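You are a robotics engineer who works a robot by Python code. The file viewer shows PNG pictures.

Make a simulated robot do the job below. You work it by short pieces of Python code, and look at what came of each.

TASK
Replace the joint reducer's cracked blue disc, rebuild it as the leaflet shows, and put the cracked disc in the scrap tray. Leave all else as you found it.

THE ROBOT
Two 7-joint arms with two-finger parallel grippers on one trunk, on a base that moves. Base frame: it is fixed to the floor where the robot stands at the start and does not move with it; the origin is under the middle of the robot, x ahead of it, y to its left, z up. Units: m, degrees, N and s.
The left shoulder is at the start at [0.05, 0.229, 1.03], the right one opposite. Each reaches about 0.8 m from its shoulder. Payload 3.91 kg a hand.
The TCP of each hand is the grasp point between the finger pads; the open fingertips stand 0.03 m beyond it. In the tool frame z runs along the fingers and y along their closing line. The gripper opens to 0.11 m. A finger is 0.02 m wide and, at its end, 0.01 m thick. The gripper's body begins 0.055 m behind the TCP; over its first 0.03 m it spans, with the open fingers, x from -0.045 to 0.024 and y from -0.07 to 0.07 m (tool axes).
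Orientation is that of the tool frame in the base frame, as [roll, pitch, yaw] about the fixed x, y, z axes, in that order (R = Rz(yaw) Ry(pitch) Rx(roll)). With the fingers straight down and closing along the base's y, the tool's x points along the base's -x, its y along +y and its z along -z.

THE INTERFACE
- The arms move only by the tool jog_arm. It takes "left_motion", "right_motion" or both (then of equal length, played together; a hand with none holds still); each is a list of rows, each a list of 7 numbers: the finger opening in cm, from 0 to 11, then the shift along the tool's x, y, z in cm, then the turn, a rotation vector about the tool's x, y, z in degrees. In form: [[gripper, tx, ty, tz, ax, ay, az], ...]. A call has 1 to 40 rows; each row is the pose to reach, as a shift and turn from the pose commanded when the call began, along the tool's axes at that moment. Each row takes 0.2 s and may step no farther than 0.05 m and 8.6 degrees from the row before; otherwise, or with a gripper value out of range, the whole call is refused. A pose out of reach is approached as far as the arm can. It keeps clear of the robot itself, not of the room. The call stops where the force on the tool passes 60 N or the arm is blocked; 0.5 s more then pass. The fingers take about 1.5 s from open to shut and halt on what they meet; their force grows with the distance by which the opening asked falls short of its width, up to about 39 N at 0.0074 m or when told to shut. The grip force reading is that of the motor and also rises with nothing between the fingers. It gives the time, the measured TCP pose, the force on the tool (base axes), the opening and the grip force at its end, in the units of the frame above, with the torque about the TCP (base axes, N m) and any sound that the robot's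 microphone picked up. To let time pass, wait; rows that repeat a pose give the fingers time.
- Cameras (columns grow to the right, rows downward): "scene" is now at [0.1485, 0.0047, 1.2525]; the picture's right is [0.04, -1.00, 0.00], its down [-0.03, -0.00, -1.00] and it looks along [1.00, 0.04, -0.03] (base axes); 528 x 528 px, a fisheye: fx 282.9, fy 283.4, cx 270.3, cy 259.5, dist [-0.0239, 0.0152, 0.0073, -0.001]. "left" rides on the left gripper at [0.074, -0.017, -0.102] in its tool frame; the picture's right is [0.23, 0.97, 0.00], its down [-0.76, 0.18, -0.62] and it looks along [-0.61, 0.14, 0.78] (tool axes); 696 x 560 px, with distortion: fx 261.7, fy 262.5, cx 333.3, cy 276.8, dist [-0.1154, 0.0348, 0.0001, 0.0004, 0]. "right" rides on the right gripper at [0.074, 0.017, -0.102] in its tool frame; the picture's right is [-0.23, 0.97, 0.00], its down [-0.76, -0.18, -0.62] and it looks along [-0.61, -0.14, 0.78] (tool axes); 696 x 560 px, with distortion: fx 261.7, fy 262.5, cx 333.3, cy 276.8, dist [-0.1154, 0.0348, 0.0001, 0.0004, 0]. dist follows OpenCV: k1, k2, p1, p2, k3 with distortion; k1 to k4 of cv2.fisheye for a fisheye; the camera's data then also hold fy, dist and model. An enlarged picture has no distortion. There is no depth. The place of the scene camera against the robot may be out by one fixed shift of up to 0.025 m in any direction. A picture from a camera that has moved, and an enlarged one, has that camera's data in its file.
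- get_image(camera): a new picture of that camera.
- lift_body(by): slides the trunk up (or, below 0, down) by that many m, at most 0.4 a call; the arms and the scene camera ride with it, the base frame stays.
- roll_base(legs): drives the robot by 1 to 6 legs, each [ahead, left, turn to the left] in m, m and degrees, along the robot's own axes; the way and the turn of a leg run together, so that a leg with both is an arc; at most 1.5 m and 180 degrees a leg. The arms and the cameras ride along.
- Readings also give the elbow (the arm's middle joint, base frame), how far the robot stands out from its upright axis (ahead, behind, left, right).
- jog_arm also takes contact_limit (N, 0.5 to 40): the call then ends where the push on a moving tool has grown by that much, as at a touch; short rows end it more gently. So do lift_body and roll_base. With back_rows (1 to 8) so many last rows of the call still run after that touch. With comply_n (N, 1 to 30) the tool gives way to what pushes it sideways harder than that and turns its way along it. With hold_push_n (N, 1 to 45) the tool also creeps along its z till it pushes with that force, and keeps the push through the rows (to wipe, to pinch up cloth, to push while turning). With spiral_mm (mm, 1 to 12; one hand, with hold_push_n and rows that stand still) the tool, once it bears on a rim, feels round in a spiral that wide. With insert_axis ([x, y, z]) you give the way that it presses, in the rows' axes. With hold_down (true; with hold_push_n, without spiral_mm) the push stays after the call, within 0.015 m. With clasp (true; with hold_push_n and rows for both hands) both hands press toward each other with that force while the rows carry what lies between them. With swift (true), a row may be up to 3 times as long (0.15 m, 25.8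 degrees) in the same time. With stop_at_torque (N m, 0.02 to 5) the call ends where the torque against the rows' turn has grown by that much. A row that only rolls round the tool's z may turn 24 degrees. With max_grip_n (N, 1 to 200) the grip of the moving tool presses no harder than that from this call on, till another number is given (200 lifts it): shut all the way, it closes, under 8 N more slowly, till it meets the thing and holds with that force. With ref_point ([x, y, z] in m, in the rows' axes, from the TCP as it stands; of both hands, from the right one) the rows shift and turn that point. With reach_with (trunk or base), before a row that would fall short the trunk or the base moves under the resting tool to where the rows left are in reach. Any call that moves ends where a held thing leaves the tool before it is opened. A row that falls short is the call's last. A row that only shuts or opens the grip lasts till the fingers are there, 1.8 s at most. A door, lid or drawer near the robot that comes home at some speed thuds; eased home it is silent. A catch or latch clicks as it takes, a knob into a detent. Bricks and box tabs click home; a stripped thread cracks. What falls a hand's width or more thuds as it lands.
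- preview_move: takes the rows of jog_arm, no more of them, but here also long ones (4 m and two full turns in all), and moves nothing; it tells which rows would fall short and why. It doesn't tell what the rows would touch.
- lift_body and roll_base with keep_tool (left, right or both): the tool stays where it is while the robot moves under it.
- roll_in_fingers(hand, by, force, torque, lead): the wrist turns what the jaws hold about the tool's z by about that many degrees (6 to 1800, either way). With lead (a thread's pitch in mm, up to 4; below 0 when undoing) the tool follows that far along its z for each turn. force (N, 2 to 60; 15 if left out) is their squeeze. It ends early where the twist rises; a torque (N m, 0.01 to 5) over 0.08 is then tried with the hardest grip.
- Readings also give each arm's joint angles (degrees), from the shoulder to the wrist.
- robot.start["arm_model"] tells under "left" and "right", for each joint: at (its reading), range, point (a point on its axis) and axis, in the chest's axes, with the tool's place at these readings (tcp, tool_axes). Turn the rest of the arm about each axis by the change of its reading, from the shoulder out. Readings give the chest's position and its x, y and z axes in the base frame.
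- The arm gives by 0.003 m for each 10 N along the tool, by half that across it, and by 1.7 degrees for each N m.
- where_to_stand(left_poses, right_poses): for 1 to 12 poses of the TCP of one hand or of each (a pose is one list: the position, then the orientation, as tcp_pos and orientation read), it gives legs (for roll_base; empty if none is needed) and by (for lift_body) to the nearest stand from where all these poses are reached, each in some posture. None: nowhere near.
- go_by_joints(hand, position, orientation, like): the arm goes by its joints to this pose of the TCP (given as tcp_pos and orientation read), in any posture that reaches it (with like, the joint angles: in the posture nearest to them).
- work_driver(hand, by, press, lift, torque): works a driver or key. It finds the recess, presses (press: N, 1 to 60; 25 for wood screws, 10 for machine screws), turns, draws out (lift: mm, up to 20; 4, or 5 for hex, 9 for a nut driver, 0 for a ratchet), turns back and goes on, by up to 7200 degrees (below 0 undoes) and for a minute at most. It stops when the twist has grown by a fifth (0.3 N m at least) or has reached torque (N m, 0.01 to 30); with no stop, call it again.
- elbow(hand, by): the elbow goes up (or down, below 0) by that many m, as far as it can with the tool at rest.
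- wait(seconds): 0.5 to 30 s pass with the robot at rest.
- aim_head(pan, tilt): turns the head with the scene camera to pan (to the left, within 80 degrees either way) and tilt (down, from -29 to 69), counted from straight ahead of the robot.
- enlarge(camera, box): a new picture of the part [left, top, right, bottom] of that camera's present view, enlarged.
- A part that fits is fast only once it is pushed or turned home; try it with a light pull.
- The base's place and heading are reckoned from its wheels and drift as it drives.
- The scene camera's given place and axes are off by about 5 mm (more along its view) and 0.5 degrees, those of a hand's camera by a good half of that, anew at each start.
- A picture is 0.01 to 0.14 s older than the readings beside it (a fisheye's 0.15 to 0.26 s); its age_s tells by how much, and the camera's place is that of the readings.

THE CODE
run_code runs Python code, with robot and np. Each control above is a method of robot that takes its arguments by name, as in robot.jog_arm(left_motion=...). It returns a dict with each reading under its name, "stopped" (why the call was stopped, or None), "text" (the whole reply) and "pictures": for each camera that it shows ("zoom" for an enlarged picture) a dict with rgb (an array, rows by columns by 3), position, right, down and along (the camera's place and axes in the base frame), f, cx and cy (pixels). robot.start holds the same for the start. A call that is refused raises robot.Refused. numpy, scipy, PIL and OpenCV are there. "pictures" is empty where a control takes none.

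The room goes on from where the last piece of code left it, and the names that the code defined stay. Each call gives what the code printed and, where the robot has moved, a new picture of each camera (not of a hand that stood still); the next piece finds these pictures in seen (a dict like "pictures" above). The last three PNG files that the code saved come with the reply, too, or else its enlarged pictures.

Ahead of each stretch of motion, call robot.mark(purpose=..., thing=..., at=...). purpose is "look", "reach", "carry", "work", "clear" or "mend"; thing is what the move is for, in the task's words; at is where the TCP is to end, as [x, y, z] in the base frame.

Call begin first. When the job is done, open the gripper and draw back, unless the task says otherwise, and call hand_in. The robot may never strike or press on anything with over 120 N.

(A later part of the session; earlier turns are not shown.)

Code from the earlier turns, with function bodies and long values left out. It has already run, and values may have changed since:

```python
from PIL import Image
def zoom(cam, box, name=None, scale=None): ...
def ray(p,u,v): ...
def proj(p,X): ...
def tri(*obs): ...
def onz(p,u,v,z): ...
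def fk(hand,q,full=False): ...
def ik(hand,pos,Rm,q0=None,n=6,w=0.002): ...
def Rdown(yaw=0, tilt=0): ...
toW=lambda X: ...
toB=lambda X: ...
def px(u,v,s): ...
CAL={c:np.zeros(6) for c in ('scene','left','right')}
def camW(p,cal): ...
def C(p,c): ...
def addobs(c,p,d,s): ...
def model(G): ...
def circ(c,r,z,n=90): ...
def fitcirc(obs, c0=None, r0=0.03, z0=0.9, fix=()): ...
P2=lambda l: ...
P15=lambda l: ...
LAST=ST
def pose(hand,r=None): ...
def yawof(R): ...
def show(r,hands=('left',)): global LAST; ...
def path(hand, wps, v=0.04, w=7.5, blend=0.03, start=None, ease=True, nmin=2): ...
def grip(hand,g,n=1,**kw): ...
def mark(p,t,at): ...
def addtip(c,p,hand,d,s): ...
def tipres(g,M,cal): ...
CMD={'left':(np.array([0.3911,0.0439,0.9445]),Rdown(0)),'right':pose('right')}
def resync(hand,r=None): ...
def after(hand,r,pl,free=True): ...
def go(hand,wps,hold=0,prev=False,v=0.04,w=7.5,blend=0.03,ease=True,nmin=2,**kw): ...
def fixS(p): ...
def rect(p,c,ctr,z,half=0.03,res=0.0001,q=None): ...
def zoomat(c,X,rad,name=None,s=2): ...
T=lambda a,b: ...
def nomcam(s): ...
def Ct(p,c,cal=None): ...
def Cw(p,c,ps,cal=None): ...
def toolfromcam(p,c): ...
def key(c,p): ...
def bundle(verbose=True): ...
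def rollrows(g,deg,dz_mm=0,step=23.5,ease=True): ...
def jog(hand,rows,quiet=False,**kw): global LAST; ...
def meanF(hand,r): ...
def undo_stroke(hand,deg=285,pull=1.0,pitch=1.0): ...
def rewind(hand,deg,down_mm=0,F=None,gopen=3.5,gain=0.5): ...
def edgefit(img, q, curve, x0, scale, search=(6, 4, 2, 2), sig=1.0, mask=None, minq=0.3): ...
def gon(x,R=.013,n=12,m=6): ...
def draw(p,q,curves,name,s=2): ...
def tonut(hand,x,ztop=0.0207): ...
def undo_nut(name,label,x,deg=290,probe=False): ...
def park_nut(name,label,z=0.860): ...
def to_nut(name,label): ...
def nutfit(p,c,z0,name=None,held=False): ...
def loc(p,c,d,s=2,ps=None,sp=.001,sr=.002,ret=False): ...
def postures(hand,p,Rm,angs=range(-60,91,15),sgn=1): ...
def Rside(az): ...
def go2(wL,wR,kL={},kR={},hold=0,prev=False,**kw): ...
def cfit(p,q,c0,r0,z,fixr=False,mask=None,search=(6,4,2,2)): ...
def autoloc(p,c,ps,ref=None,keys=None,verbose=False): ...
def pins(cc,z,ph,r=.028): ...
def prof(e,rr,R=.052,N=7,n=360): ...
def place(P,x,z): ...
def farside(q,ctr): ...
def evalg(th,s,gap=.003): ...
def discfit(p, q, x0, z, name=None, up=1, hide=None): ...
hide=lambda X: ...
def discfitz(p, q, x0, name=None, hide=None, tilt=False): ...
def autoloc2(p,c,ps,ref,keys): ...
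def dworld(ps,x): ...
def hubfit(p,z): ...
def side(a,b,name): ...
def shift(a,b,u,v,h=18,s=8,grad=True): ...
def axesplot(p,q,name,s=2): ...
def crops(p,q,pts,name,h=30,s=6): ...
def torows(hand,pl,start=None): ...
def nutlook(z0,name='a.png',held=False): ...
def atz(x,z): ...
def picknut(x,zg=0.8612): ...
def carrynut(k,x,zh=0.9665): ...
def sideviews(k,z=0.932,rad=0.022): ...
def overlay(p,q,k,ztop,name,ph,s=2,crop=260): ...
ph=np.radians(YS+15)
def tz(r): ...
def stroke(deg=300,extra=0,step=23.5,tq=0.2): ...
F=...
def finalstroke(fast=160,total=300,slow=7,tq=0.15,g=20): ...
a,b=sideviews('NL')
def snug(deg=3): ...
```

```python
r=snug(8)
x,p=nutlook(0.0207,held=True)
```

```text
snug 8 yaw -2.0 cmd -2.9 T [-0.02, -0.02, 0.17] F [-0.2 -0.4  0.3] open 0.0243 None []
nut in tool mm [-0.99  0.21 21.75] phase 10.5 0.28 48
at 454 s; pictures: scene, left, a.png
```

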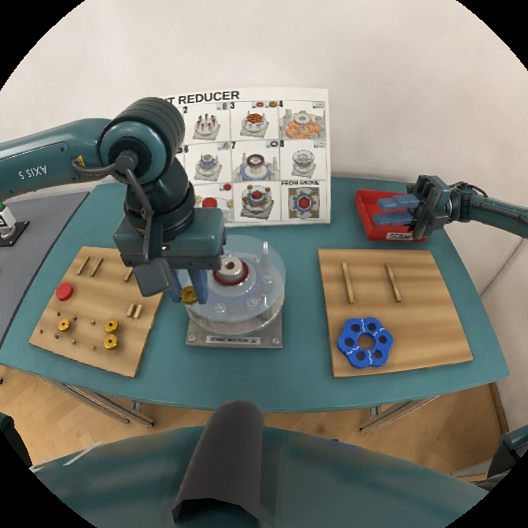

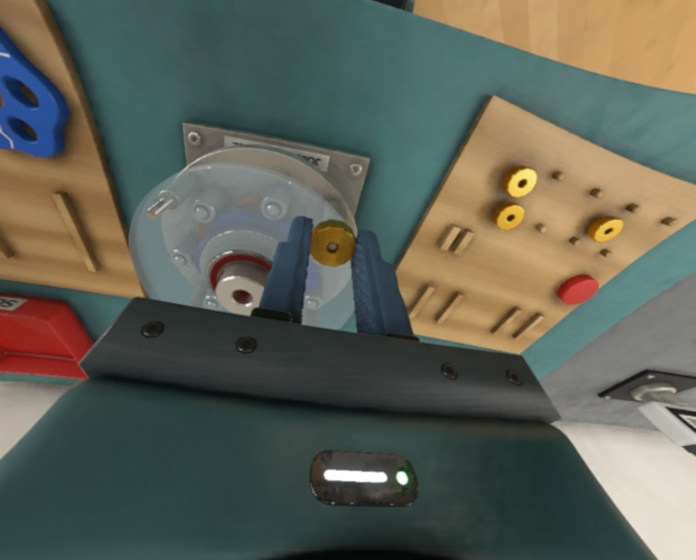

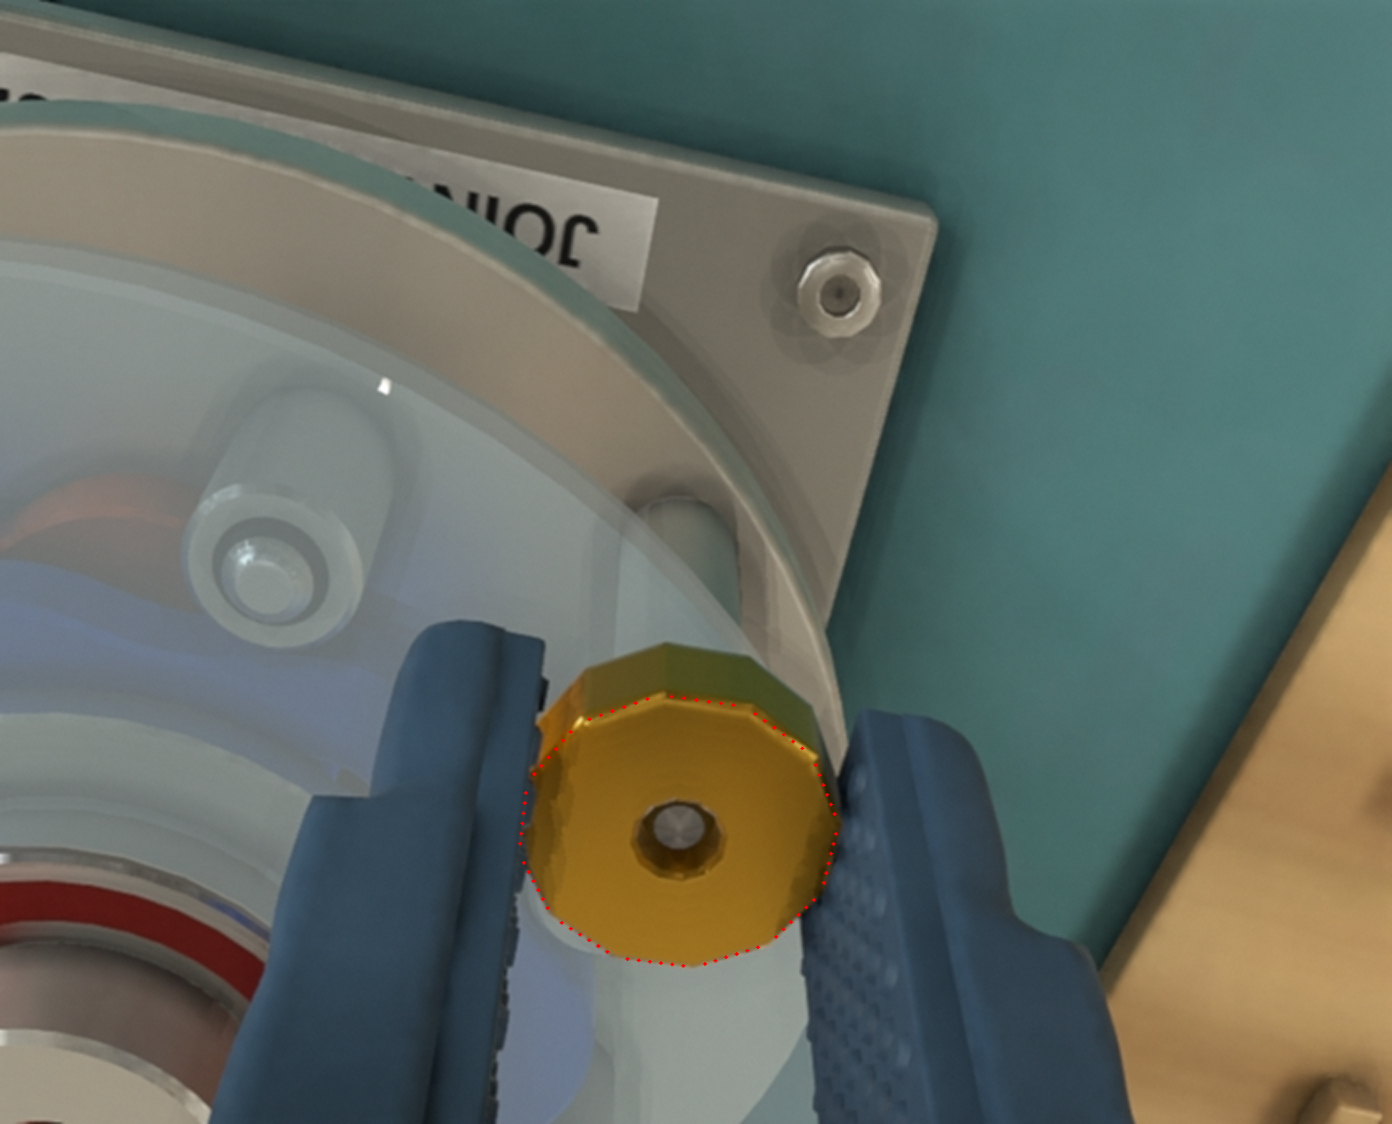

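```python
rows=[[0,0,0,0,0,0,3],[0,0,0,0,0,0,6],[0,0,0,0,0,0,9]];rows+=[rows[-1]]*2
r=jog('left',rows,max_grip_n=32)
x,p=nutlook(0.0207,held=True)
```

```text
t 455.5 stopped None
  left p [0.3417 0.0934 0.9487] zax [  0.1   -0.02 -57.3 ] yaw -10.97 F [1.3 0.2 0. ] T [-0.06  0.    0.35] open 0.0244 gf 30.3 q [99.9, 35.4, -90.3, 123.3, -80.4, 90.1, -103.1]
   {'left_mean force': [-0.08, -0.18, -0.05], 'right_mean force': [-0.03, 0.14, -0.15], "left joints allow a turn about the tool's z of": [70.0, -280.0]}
   meas-cmd [ 0.8  -0.61 -1.26 -0.02 -0.1   0.9 ]
nut in tool mm [-0.23  0.16 20.84] phase 9.9 0.28 44
at 456 s; pictures: scene, left, a.png
```

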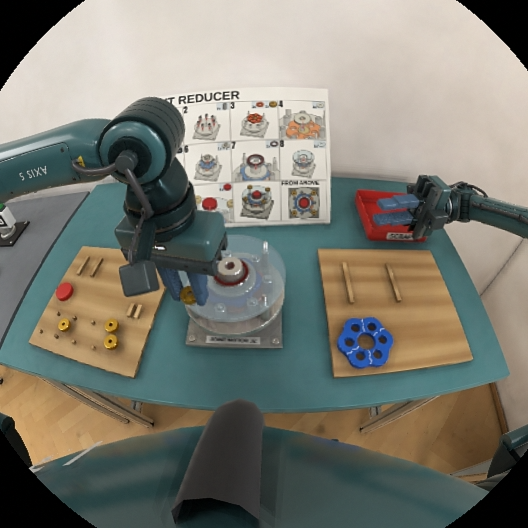

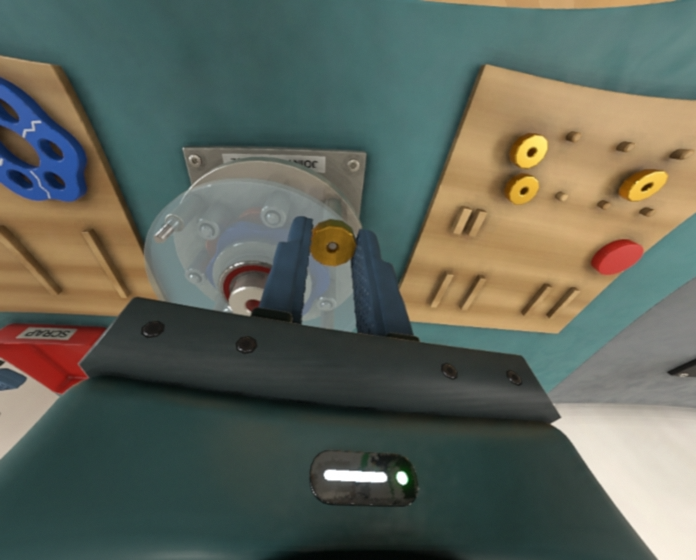

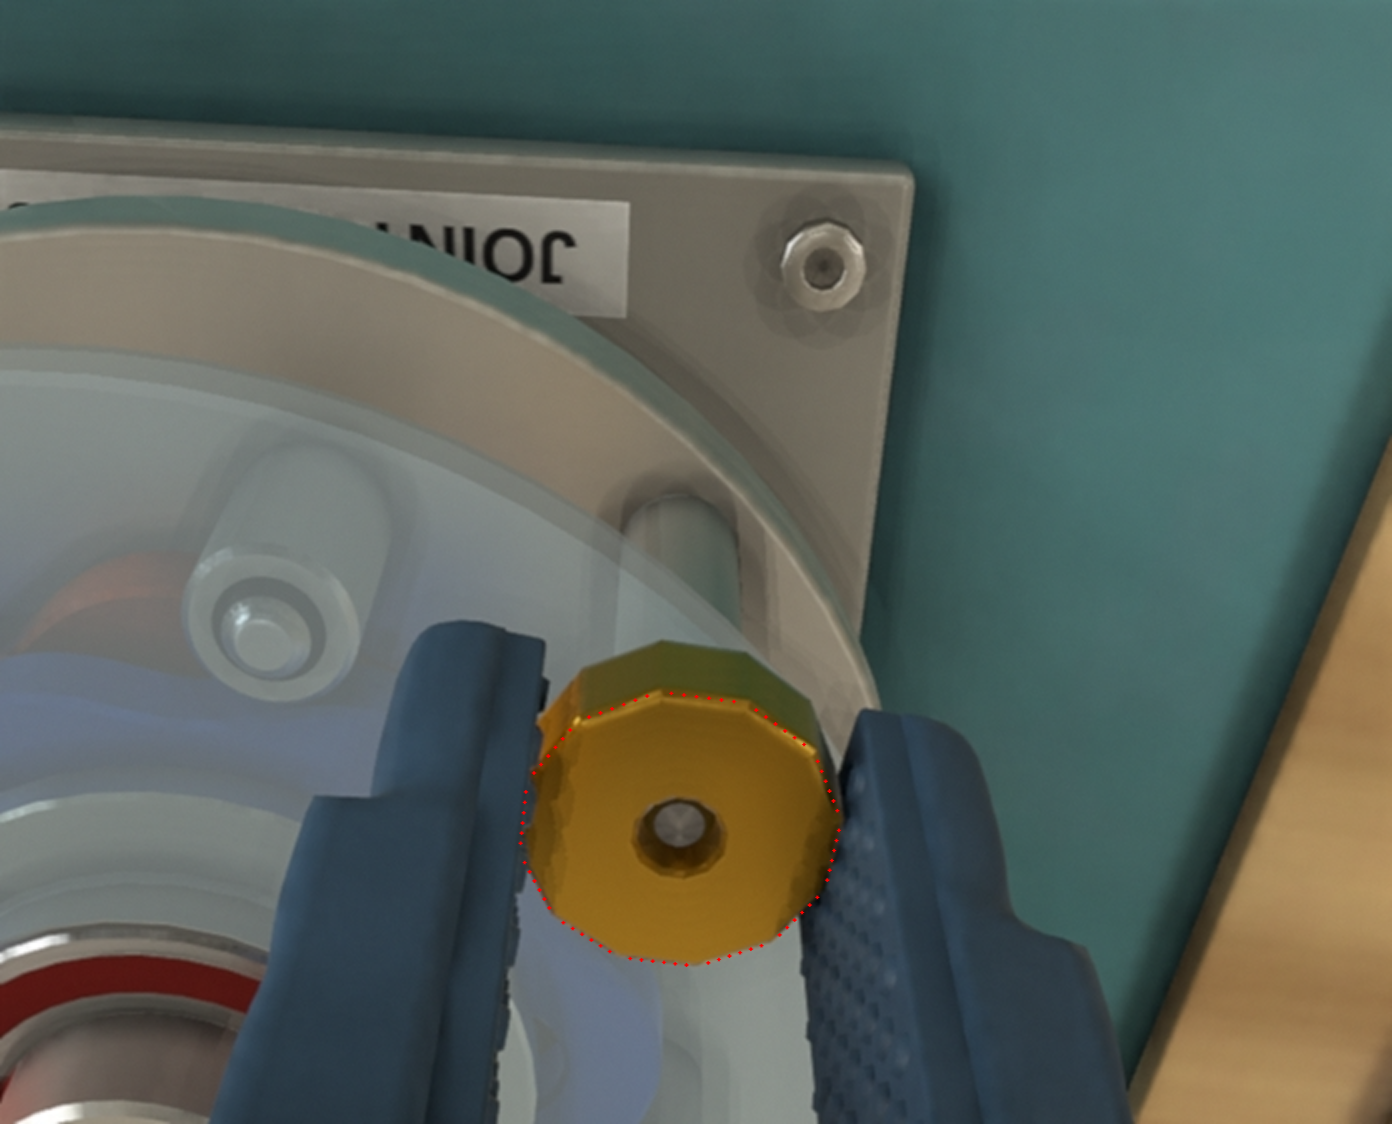

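```python
def tonut(c,yw,zh=0.884):
    p0,R0=CMD['left'];y0=yawof(R0)
    if y0<-90: y0+=360
    mark('clear','thumb nut',np.r_[p0[:2],0.985])
    jog('left',[[3.6,0,0,0,0,0,0]],quiet=True)
    mark('reach','thumb nut',np.r_[c,0.861])
    f=lambda a:Rdown(y0+(yw-y0)*a)
    d=np.array(c)-p0[:2]
    return go('left',[(np.r_[p0[:2],0.972],f(0.02),3.6),(np.r_[p0[:2]+d*0.35,0.99],f(0.3),3.6),(np.r_[p0[:2]+d*0.9,0.965],f(0.68),3.6),(np.r_[c,zh],f(1),3.6)],v=0.035,w=8.3,blend=0.015,hold=1)
r=tonut(np.array([0.332,0.2570]),186)
x,p=nutlook(0.0435)
```

```text
t 461.7 stopped None
  left p [0.3313 0.2559 0.883 ] zax [  0.08   0.21 -57.3 ] yaw -173.47 F [ 0.1 -0.3  0.2] T [-0.02 -0.05  0.  ] open 0.0368 gf 0.1 q [102.2, 69.0, -106.8, 132.5, -90.5, 83.1, 69.4]
   {"left joints allow a turn about the tool's z of": [240.0, -100.0]}
   meas-cmd [-0.69 -1.06 -1.    0.21 -0.08  0.53]
nut in tool mm [ 1.12  0.42 42.13] phase 20.3 0.27 68
at 462 s; pictures: scene, left, a.png
```

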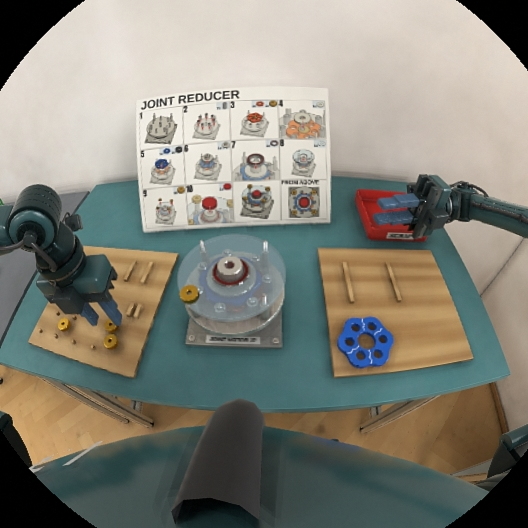

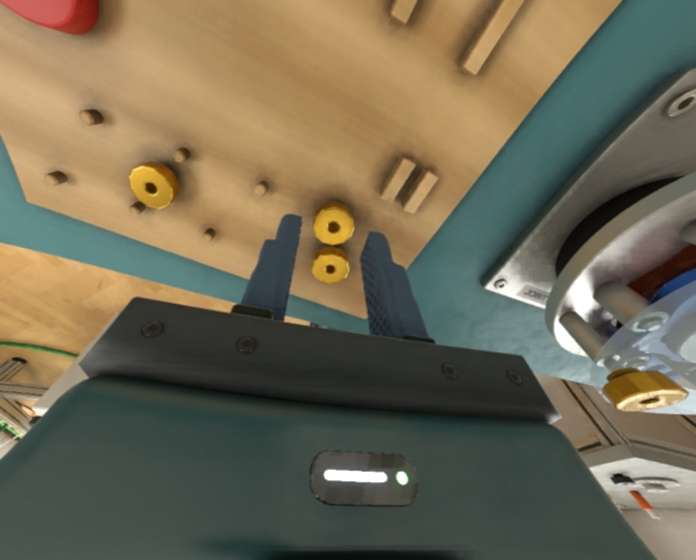

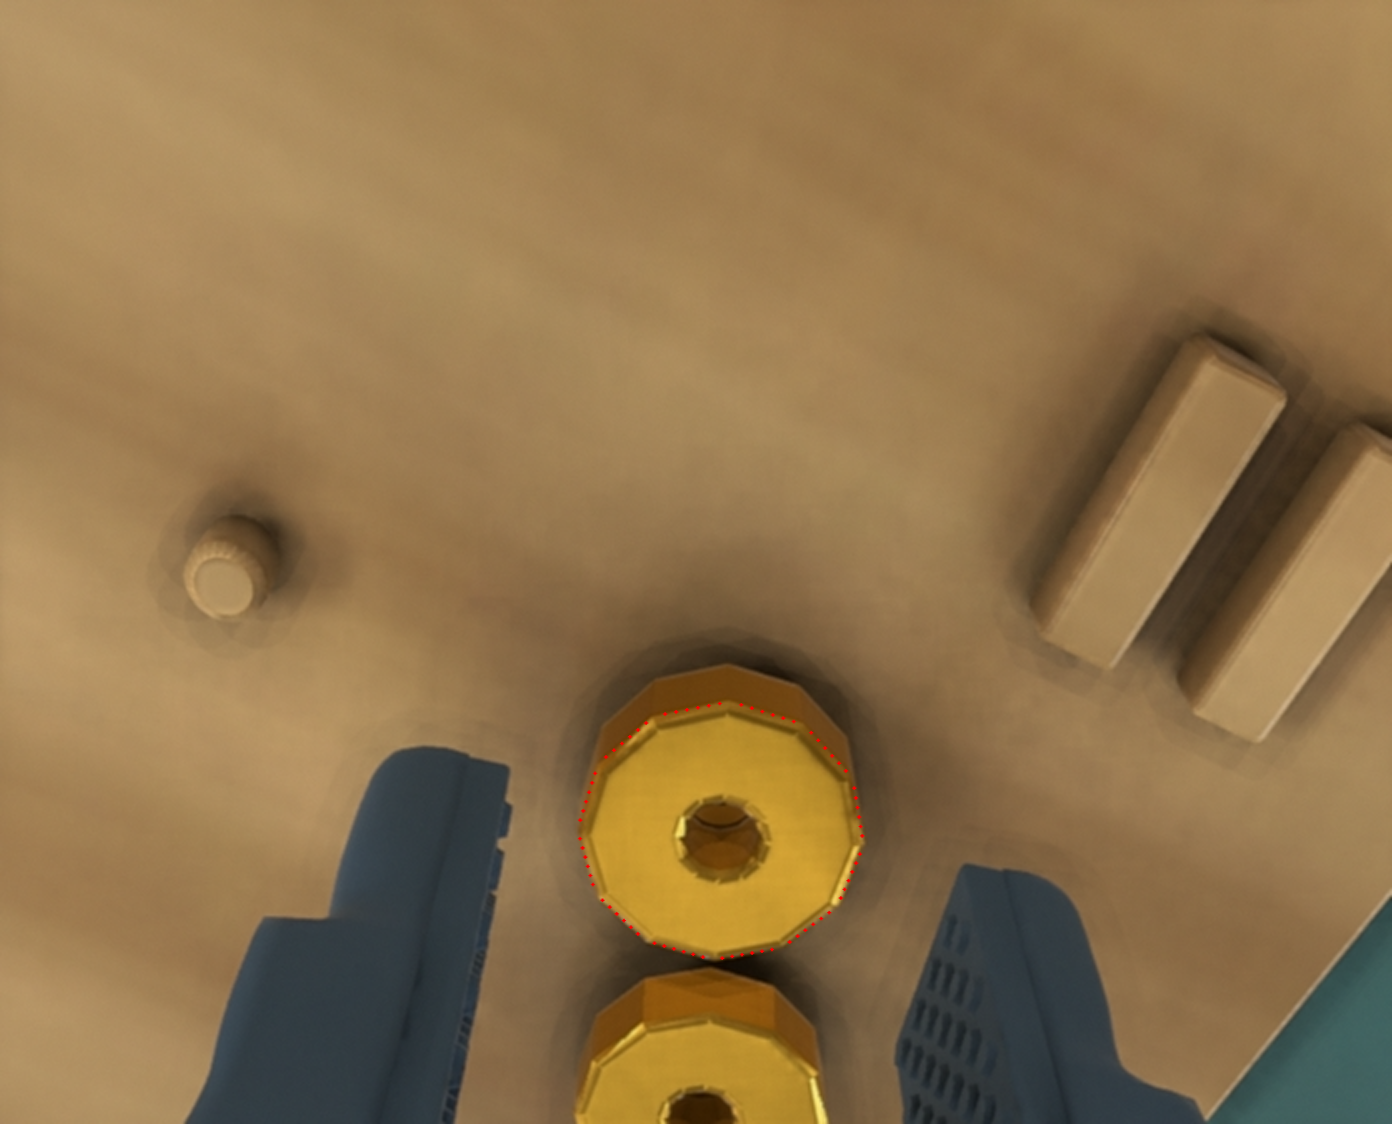

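```python
x,p=picknut(x,zg=0.8618)
xin=atz(x,0.0203);print('in hand',(xin*1000).round(2))
assert LAST['left_opening']>0.022 and abs(xin[0])<0.002
r=carrynut('FR',xin*np.array([1,0,0]))
a,b=sideviews('FR')
x,p=nutlook(0.0203,held=True)
overlay(a,camW(a,CAL['scene']),'FR',0.9462,'b.png',ph)
overlay(b,Cw(b,'right',CMD['right']),'FR',0.9462,'c.png',ph)
overlay(p,Cw(p,'left',CMD['left']),'FR',0.9462,'a.png',ph)
```

```text
t 463.0 stopped None
  left p [0.3305 0.2555 0.8609] zax [  0.1   0.1 -57.3] yaw -178.87 F [-0.2 -0.5  0. ] T [-0.01  0.01  0.  ] open 0.0368 gf 0.1 q [101.0, 68.3, -110.7, 131.9, -94.1, 79.5, 64.5]
   {"left joints allow a turn about the tool's z of": [230.0, -100.0]}
   meas-cmd [-2.33 -1.05 -0.9   0.1  -0.1   0.46]
t 464.2 stopped None
  left p [0.3306 0.2555 0.861 ] zax [  0.1   0.1 -57.3] yaw -178.87 F [ 0.5 -0.5 -0.2] T [-0.02  0.03 -0.02] open 0.0243 gf 24.7 q [101.0, 68.3, -110.7, 131.9, -94.1, 79.5, 64.5]
   {'left_mean force': [-0.04, -0.09, 0.1], 'right_mean force': [-0.16, -0.2, -0.31], "left joints allow a turn about the tool's z of": [230.0, -100.0]}
   meas-cmd [-2.23 -1.08 -0.8   0.1  -0.1   0.46]
nut in tool mm [-1.45  0.53 22.45] phase 14.3 0.21 47
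in hand [-0.15  0.23 20.3 ]
t 467.3 stopped None
  left p [ 0.4385 -0.0031  0.9663] zax [  0.31   0.06 -57.29] yaw -97.57 F [-0.4  0.2 -0.6] T [ 0.06 -0.01  0.  ] open 0.0243 gf 24.9 q [110.3, 12.7, -103.0, 90.6, -70.4, 81.9, 156.7]
   {"left joints allow a turn about the tool's z of": [330.0, -40.0]}
   meas-cmd [ 0.83  0.28 -0.2   0.06 -0.31  0.43]
nut in tool mm [ 1.02 -0.04 19.22] phase 15.1 0.12 45
at 467 s; pictures: scene, left, b.png, c.png, a.png
```

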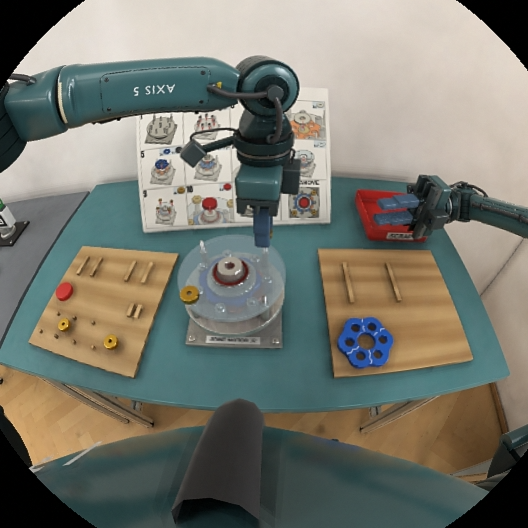

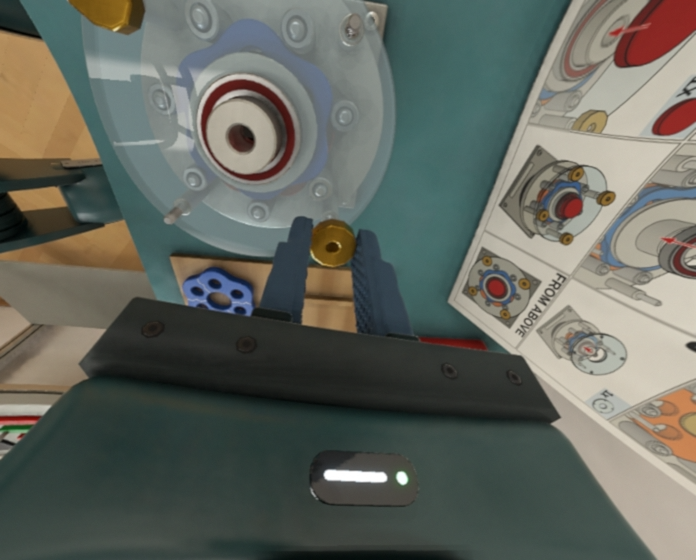

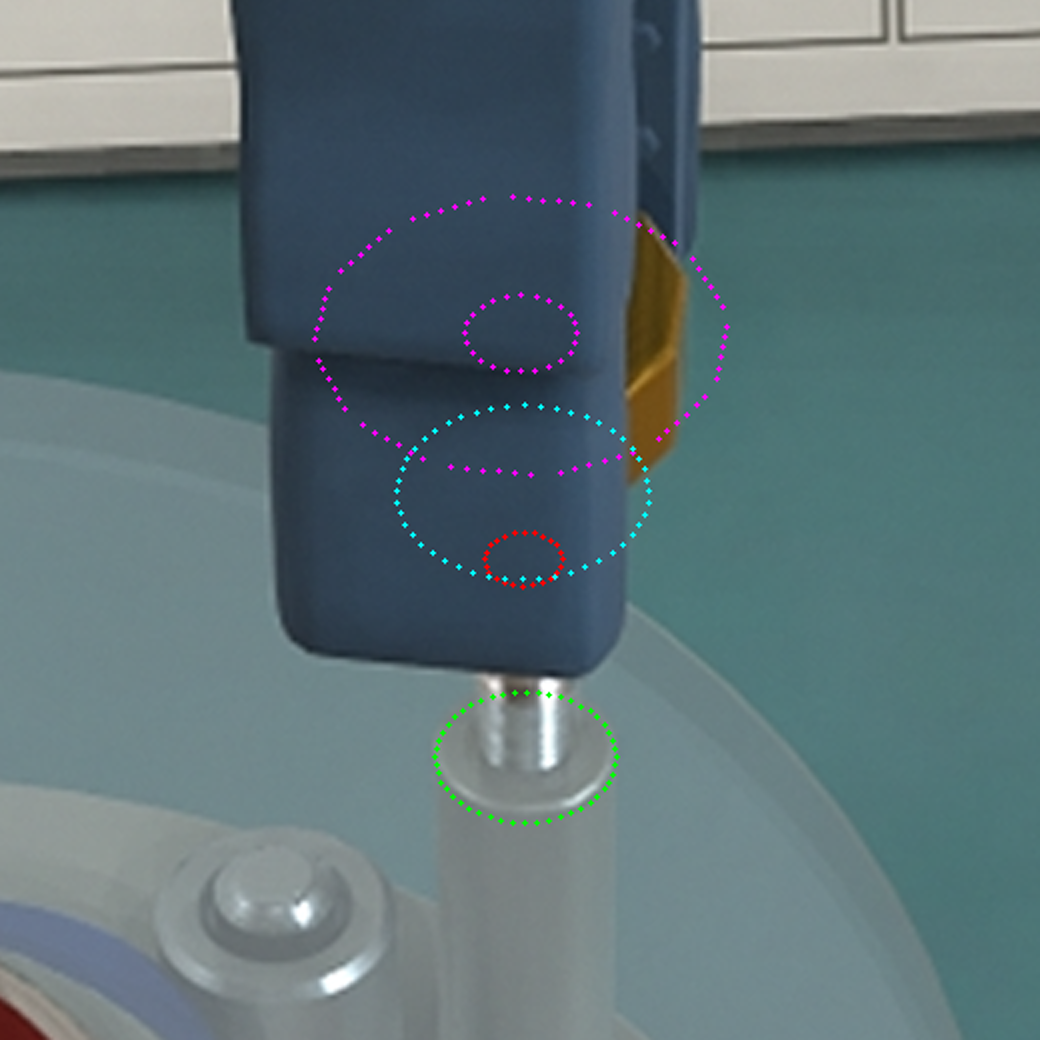

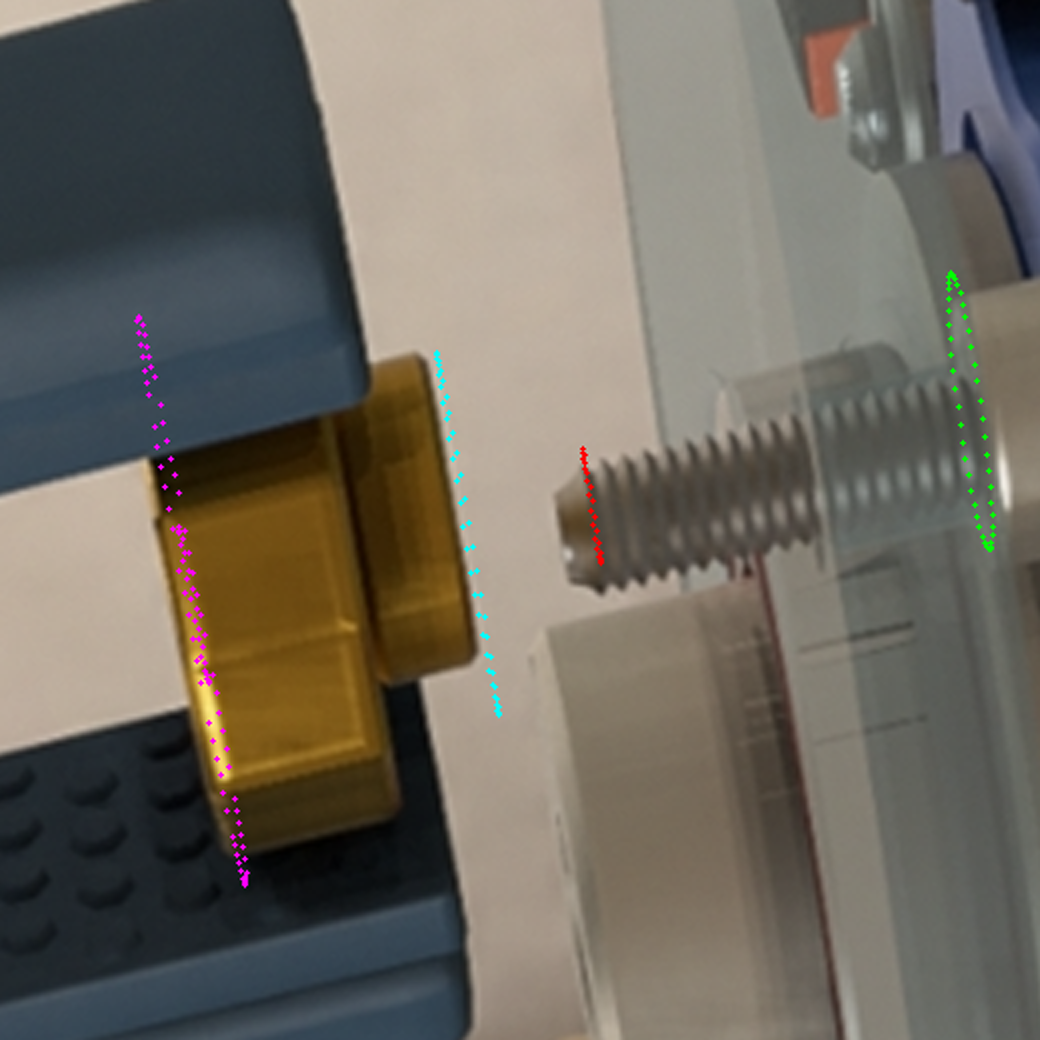

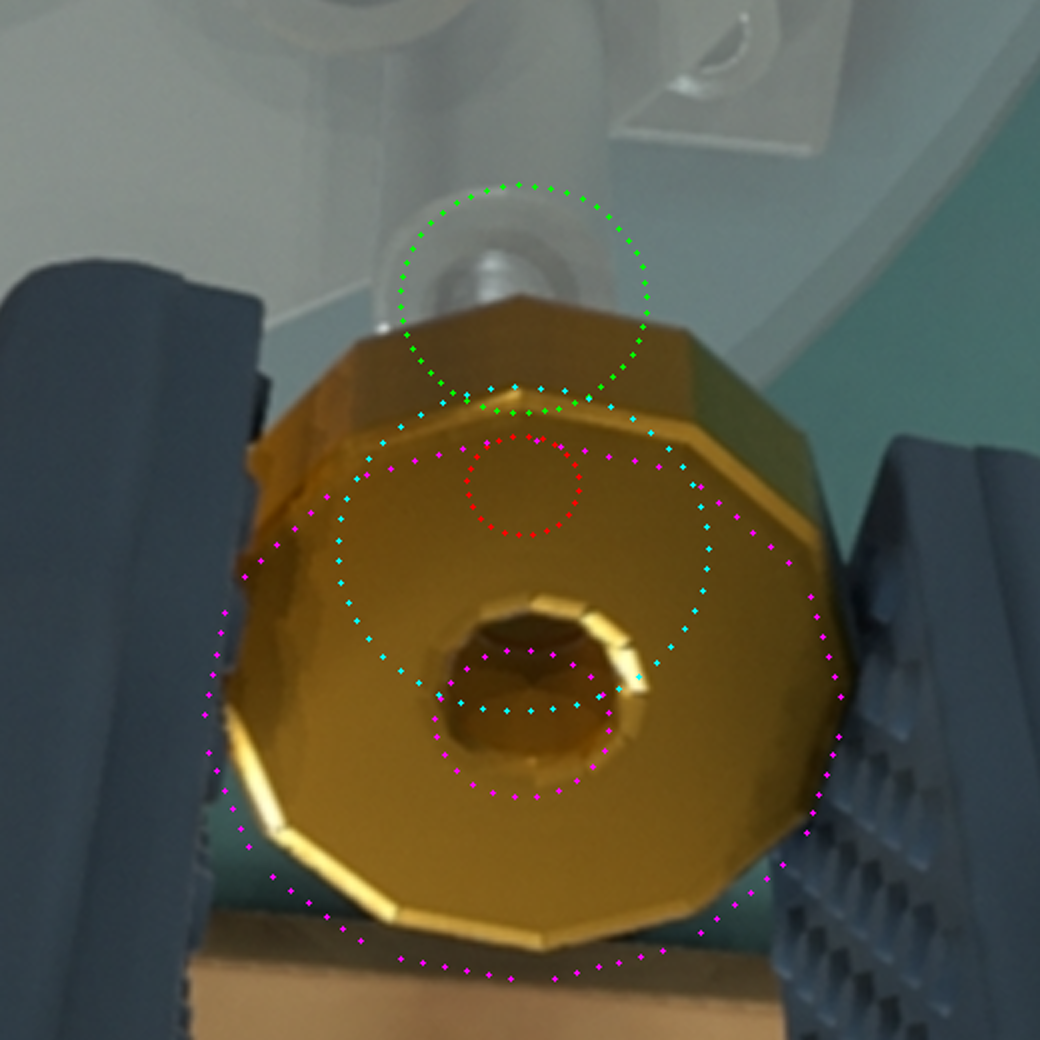

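```python
def check(k,zt=None):
    a,b=sideviews(k);p=zoom('left',[270,130,400,290]);zt=zt or CMD['left'][0][2]-0.0200
    overlay(a,camW(a,CAL['scene']),k,zt,'b.png',ph);overlay(b,Cw(b,'right',CMD['right']),k,zt,'c.png',ph);overlay(p,Cw(p,'left',CMD['left']),k,zt,'a.png',ph)
    return a,b,p
t=CMD['left'][0]+[-0.0018,-0.0019,0]
r=go('left',[(np.r_[t[:2],0.9630],None,0)],v=0.002,contact_limit=3,hold=1)
a,b,p=check('FR')
```

```text
t 468.7 stopped None
  left p [ 0.4354 -0.0044  0.9617] zax [  0.31   0.06 -57.29] yaw -97.67 F [ 0.5 -0.4 -0.8] T [-0.01 -0.01 -0.03] open 0.0243 gf 24.5 q [110.0, 12.4, -103.2, 90.9, -70.6, 81.5, 157.2]
   {"left joints allow a turn about the tool's z of": [330.0, -40.0]}
   meas-cmd [-0.47  0.88 -1.3   0.06 -0.31  0.33]
at 469 s; pictures: scene, left, b.png, c.png, a.png
```

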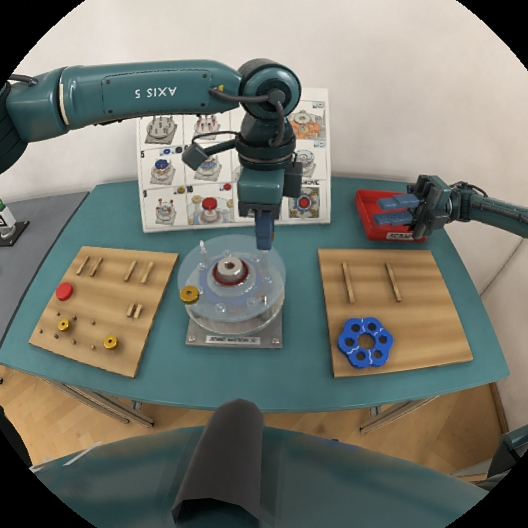

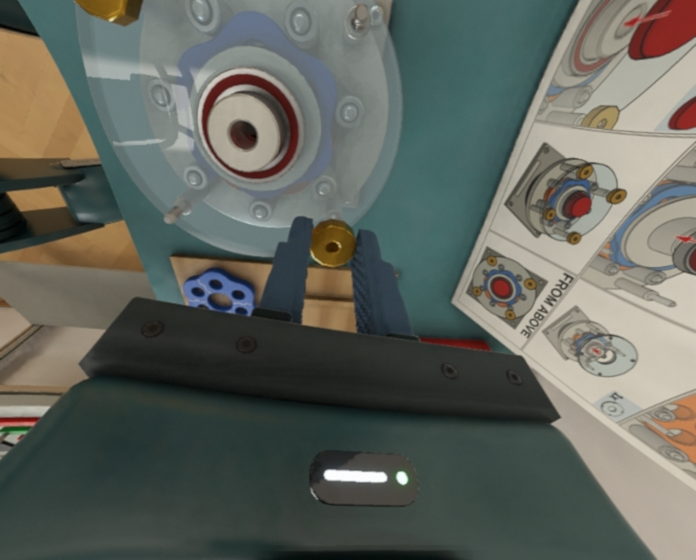

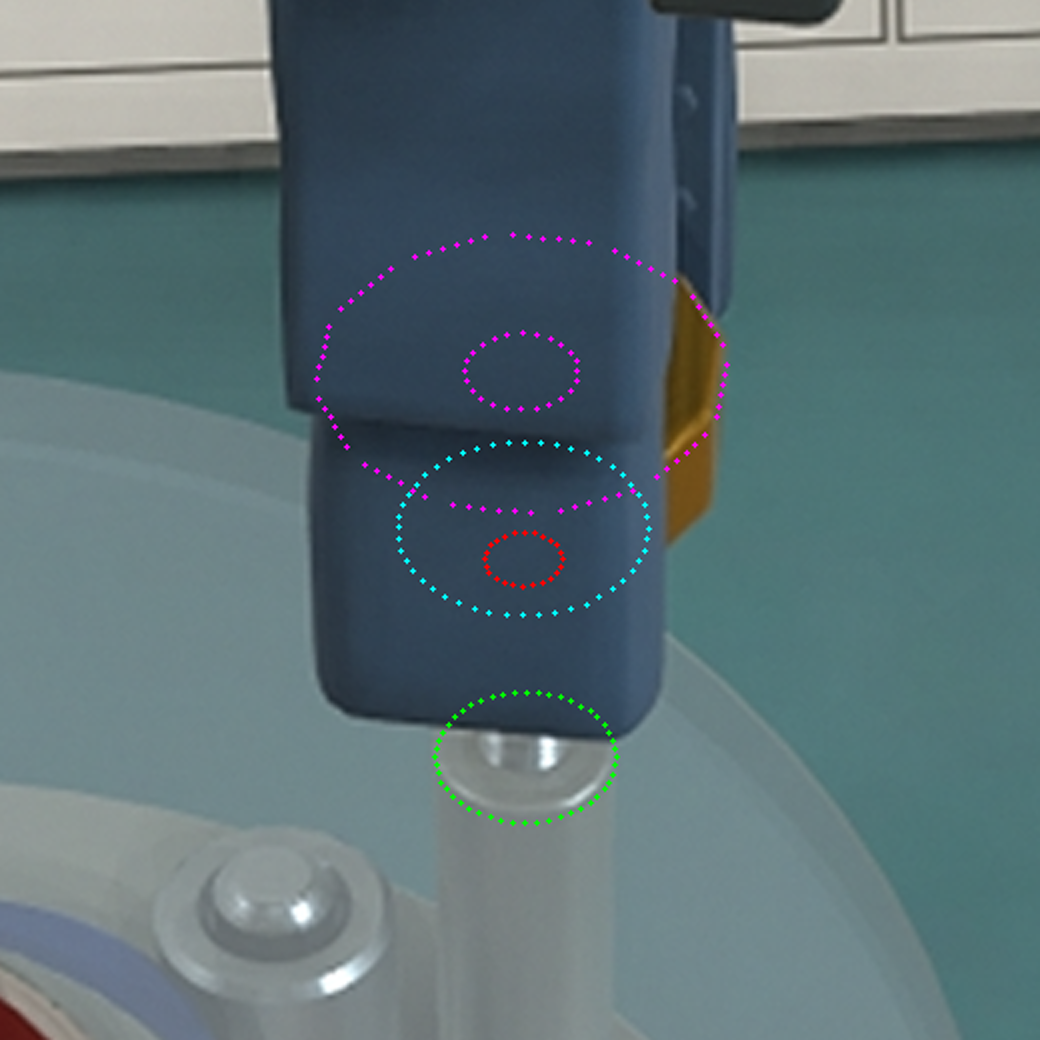

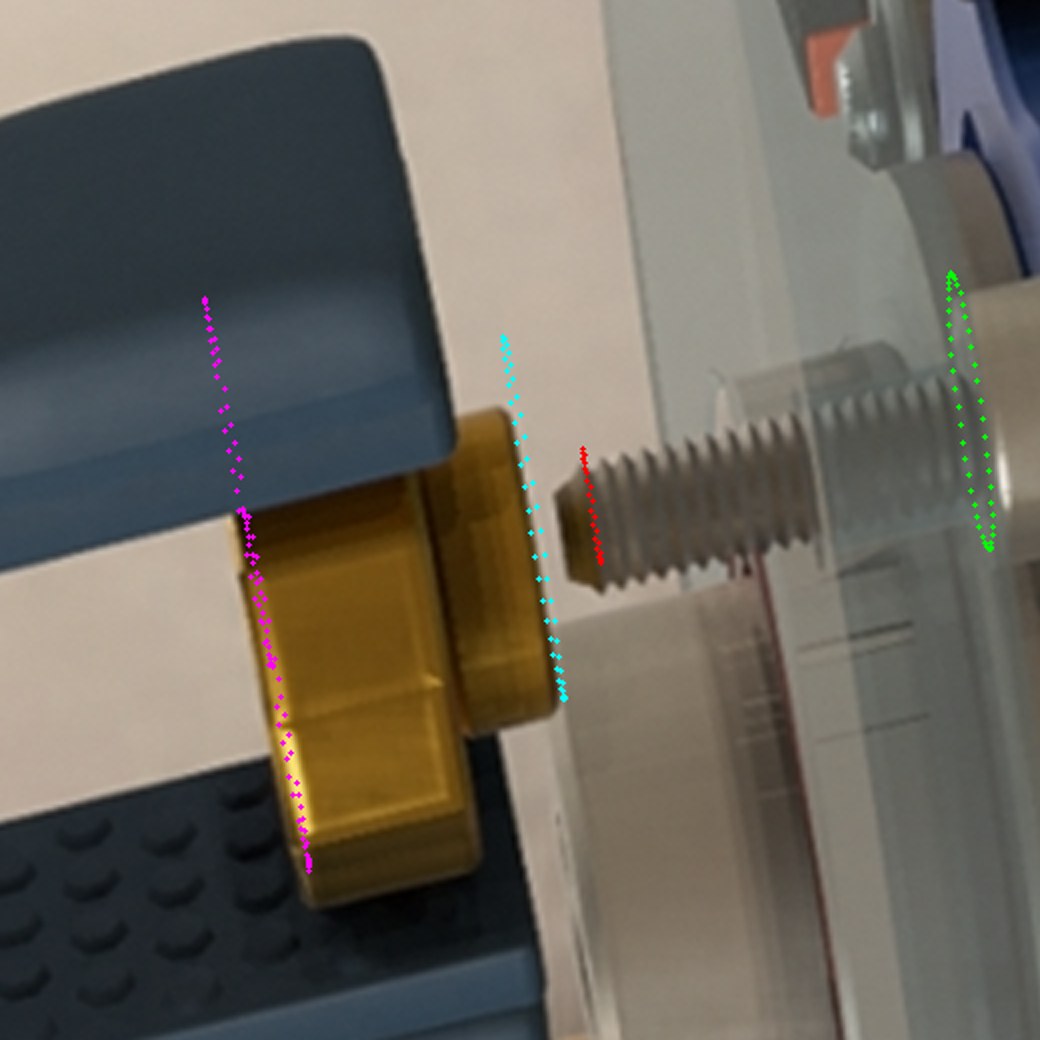

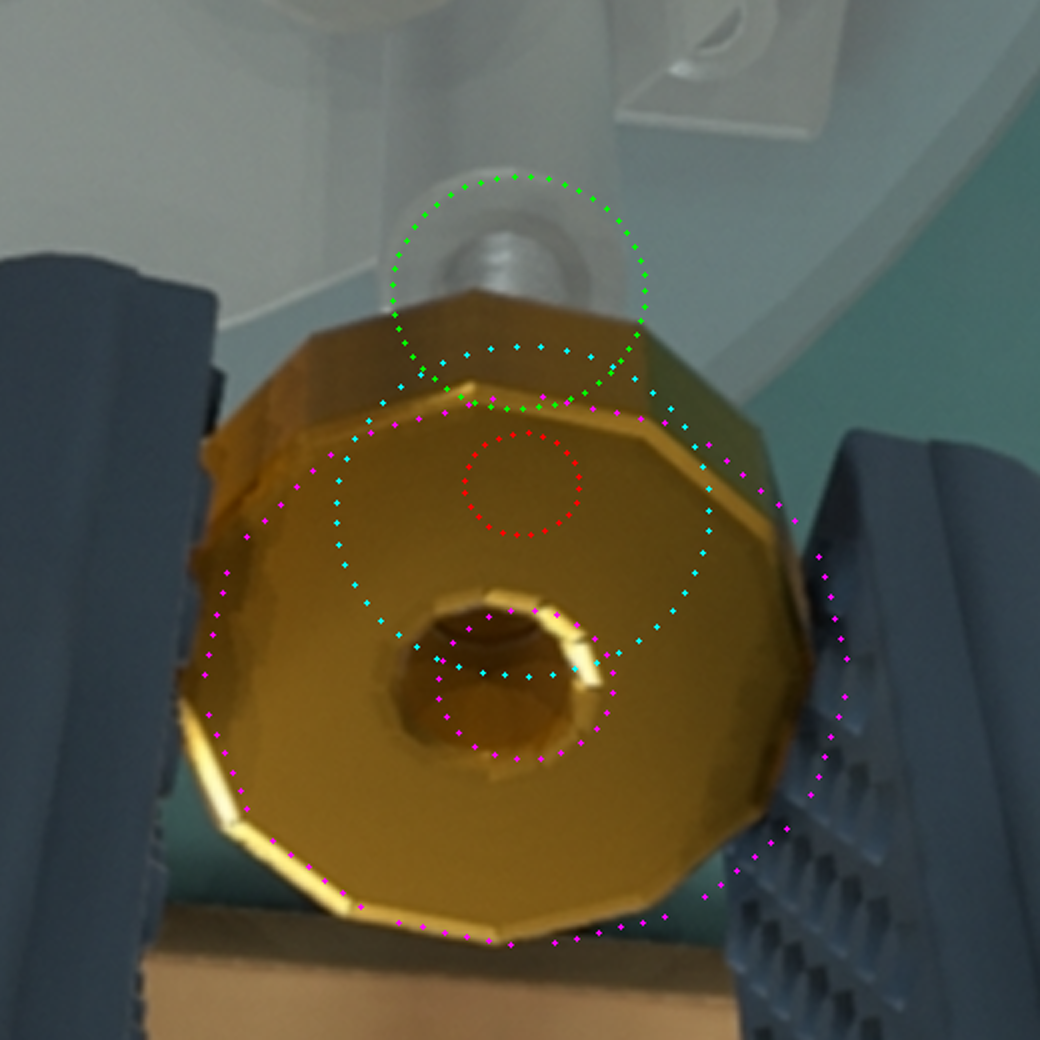

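```python
t=CMD['left'][0]+[0.0007,0.0,0]
r=go('left',[(np.r_[t[:2],0.9622],None,0),(np.r_[t[:2],0.9525],None,0)],v=0.002,blend=0.0005,contact_limit=4,hold=3)
print(meanF('left',r))
a,b,p=check('FR')
```

```text
t 471.1 stopped None
  left p [ 0.4378 -0.0053  0.9527] zax [  0.31   0.06 -57.29] yaw -97.67 F [-0.1 -0.9  3.2] T [0.02 0.05 0.05] open 0.0243 gf 24.1 q [109.1, 12.2, -103.8, 90.9, -71.4, 80.6, 157.2]
   {'left_mean force': [-0.2, -0.24, 2.59], 'right_mean force': [-0.13, -0.27, 0.27], "left joints allow a turn about the tool's z of": [330.0, -40.0]}
   meas-cmd [ 1.19 -0.01  0.2   0.06 -0.31  0.33]
[-0.2517 -0.1851  2.59  ]
at 471 s; pictures: scene, left, b.png, c.png, a.png
```

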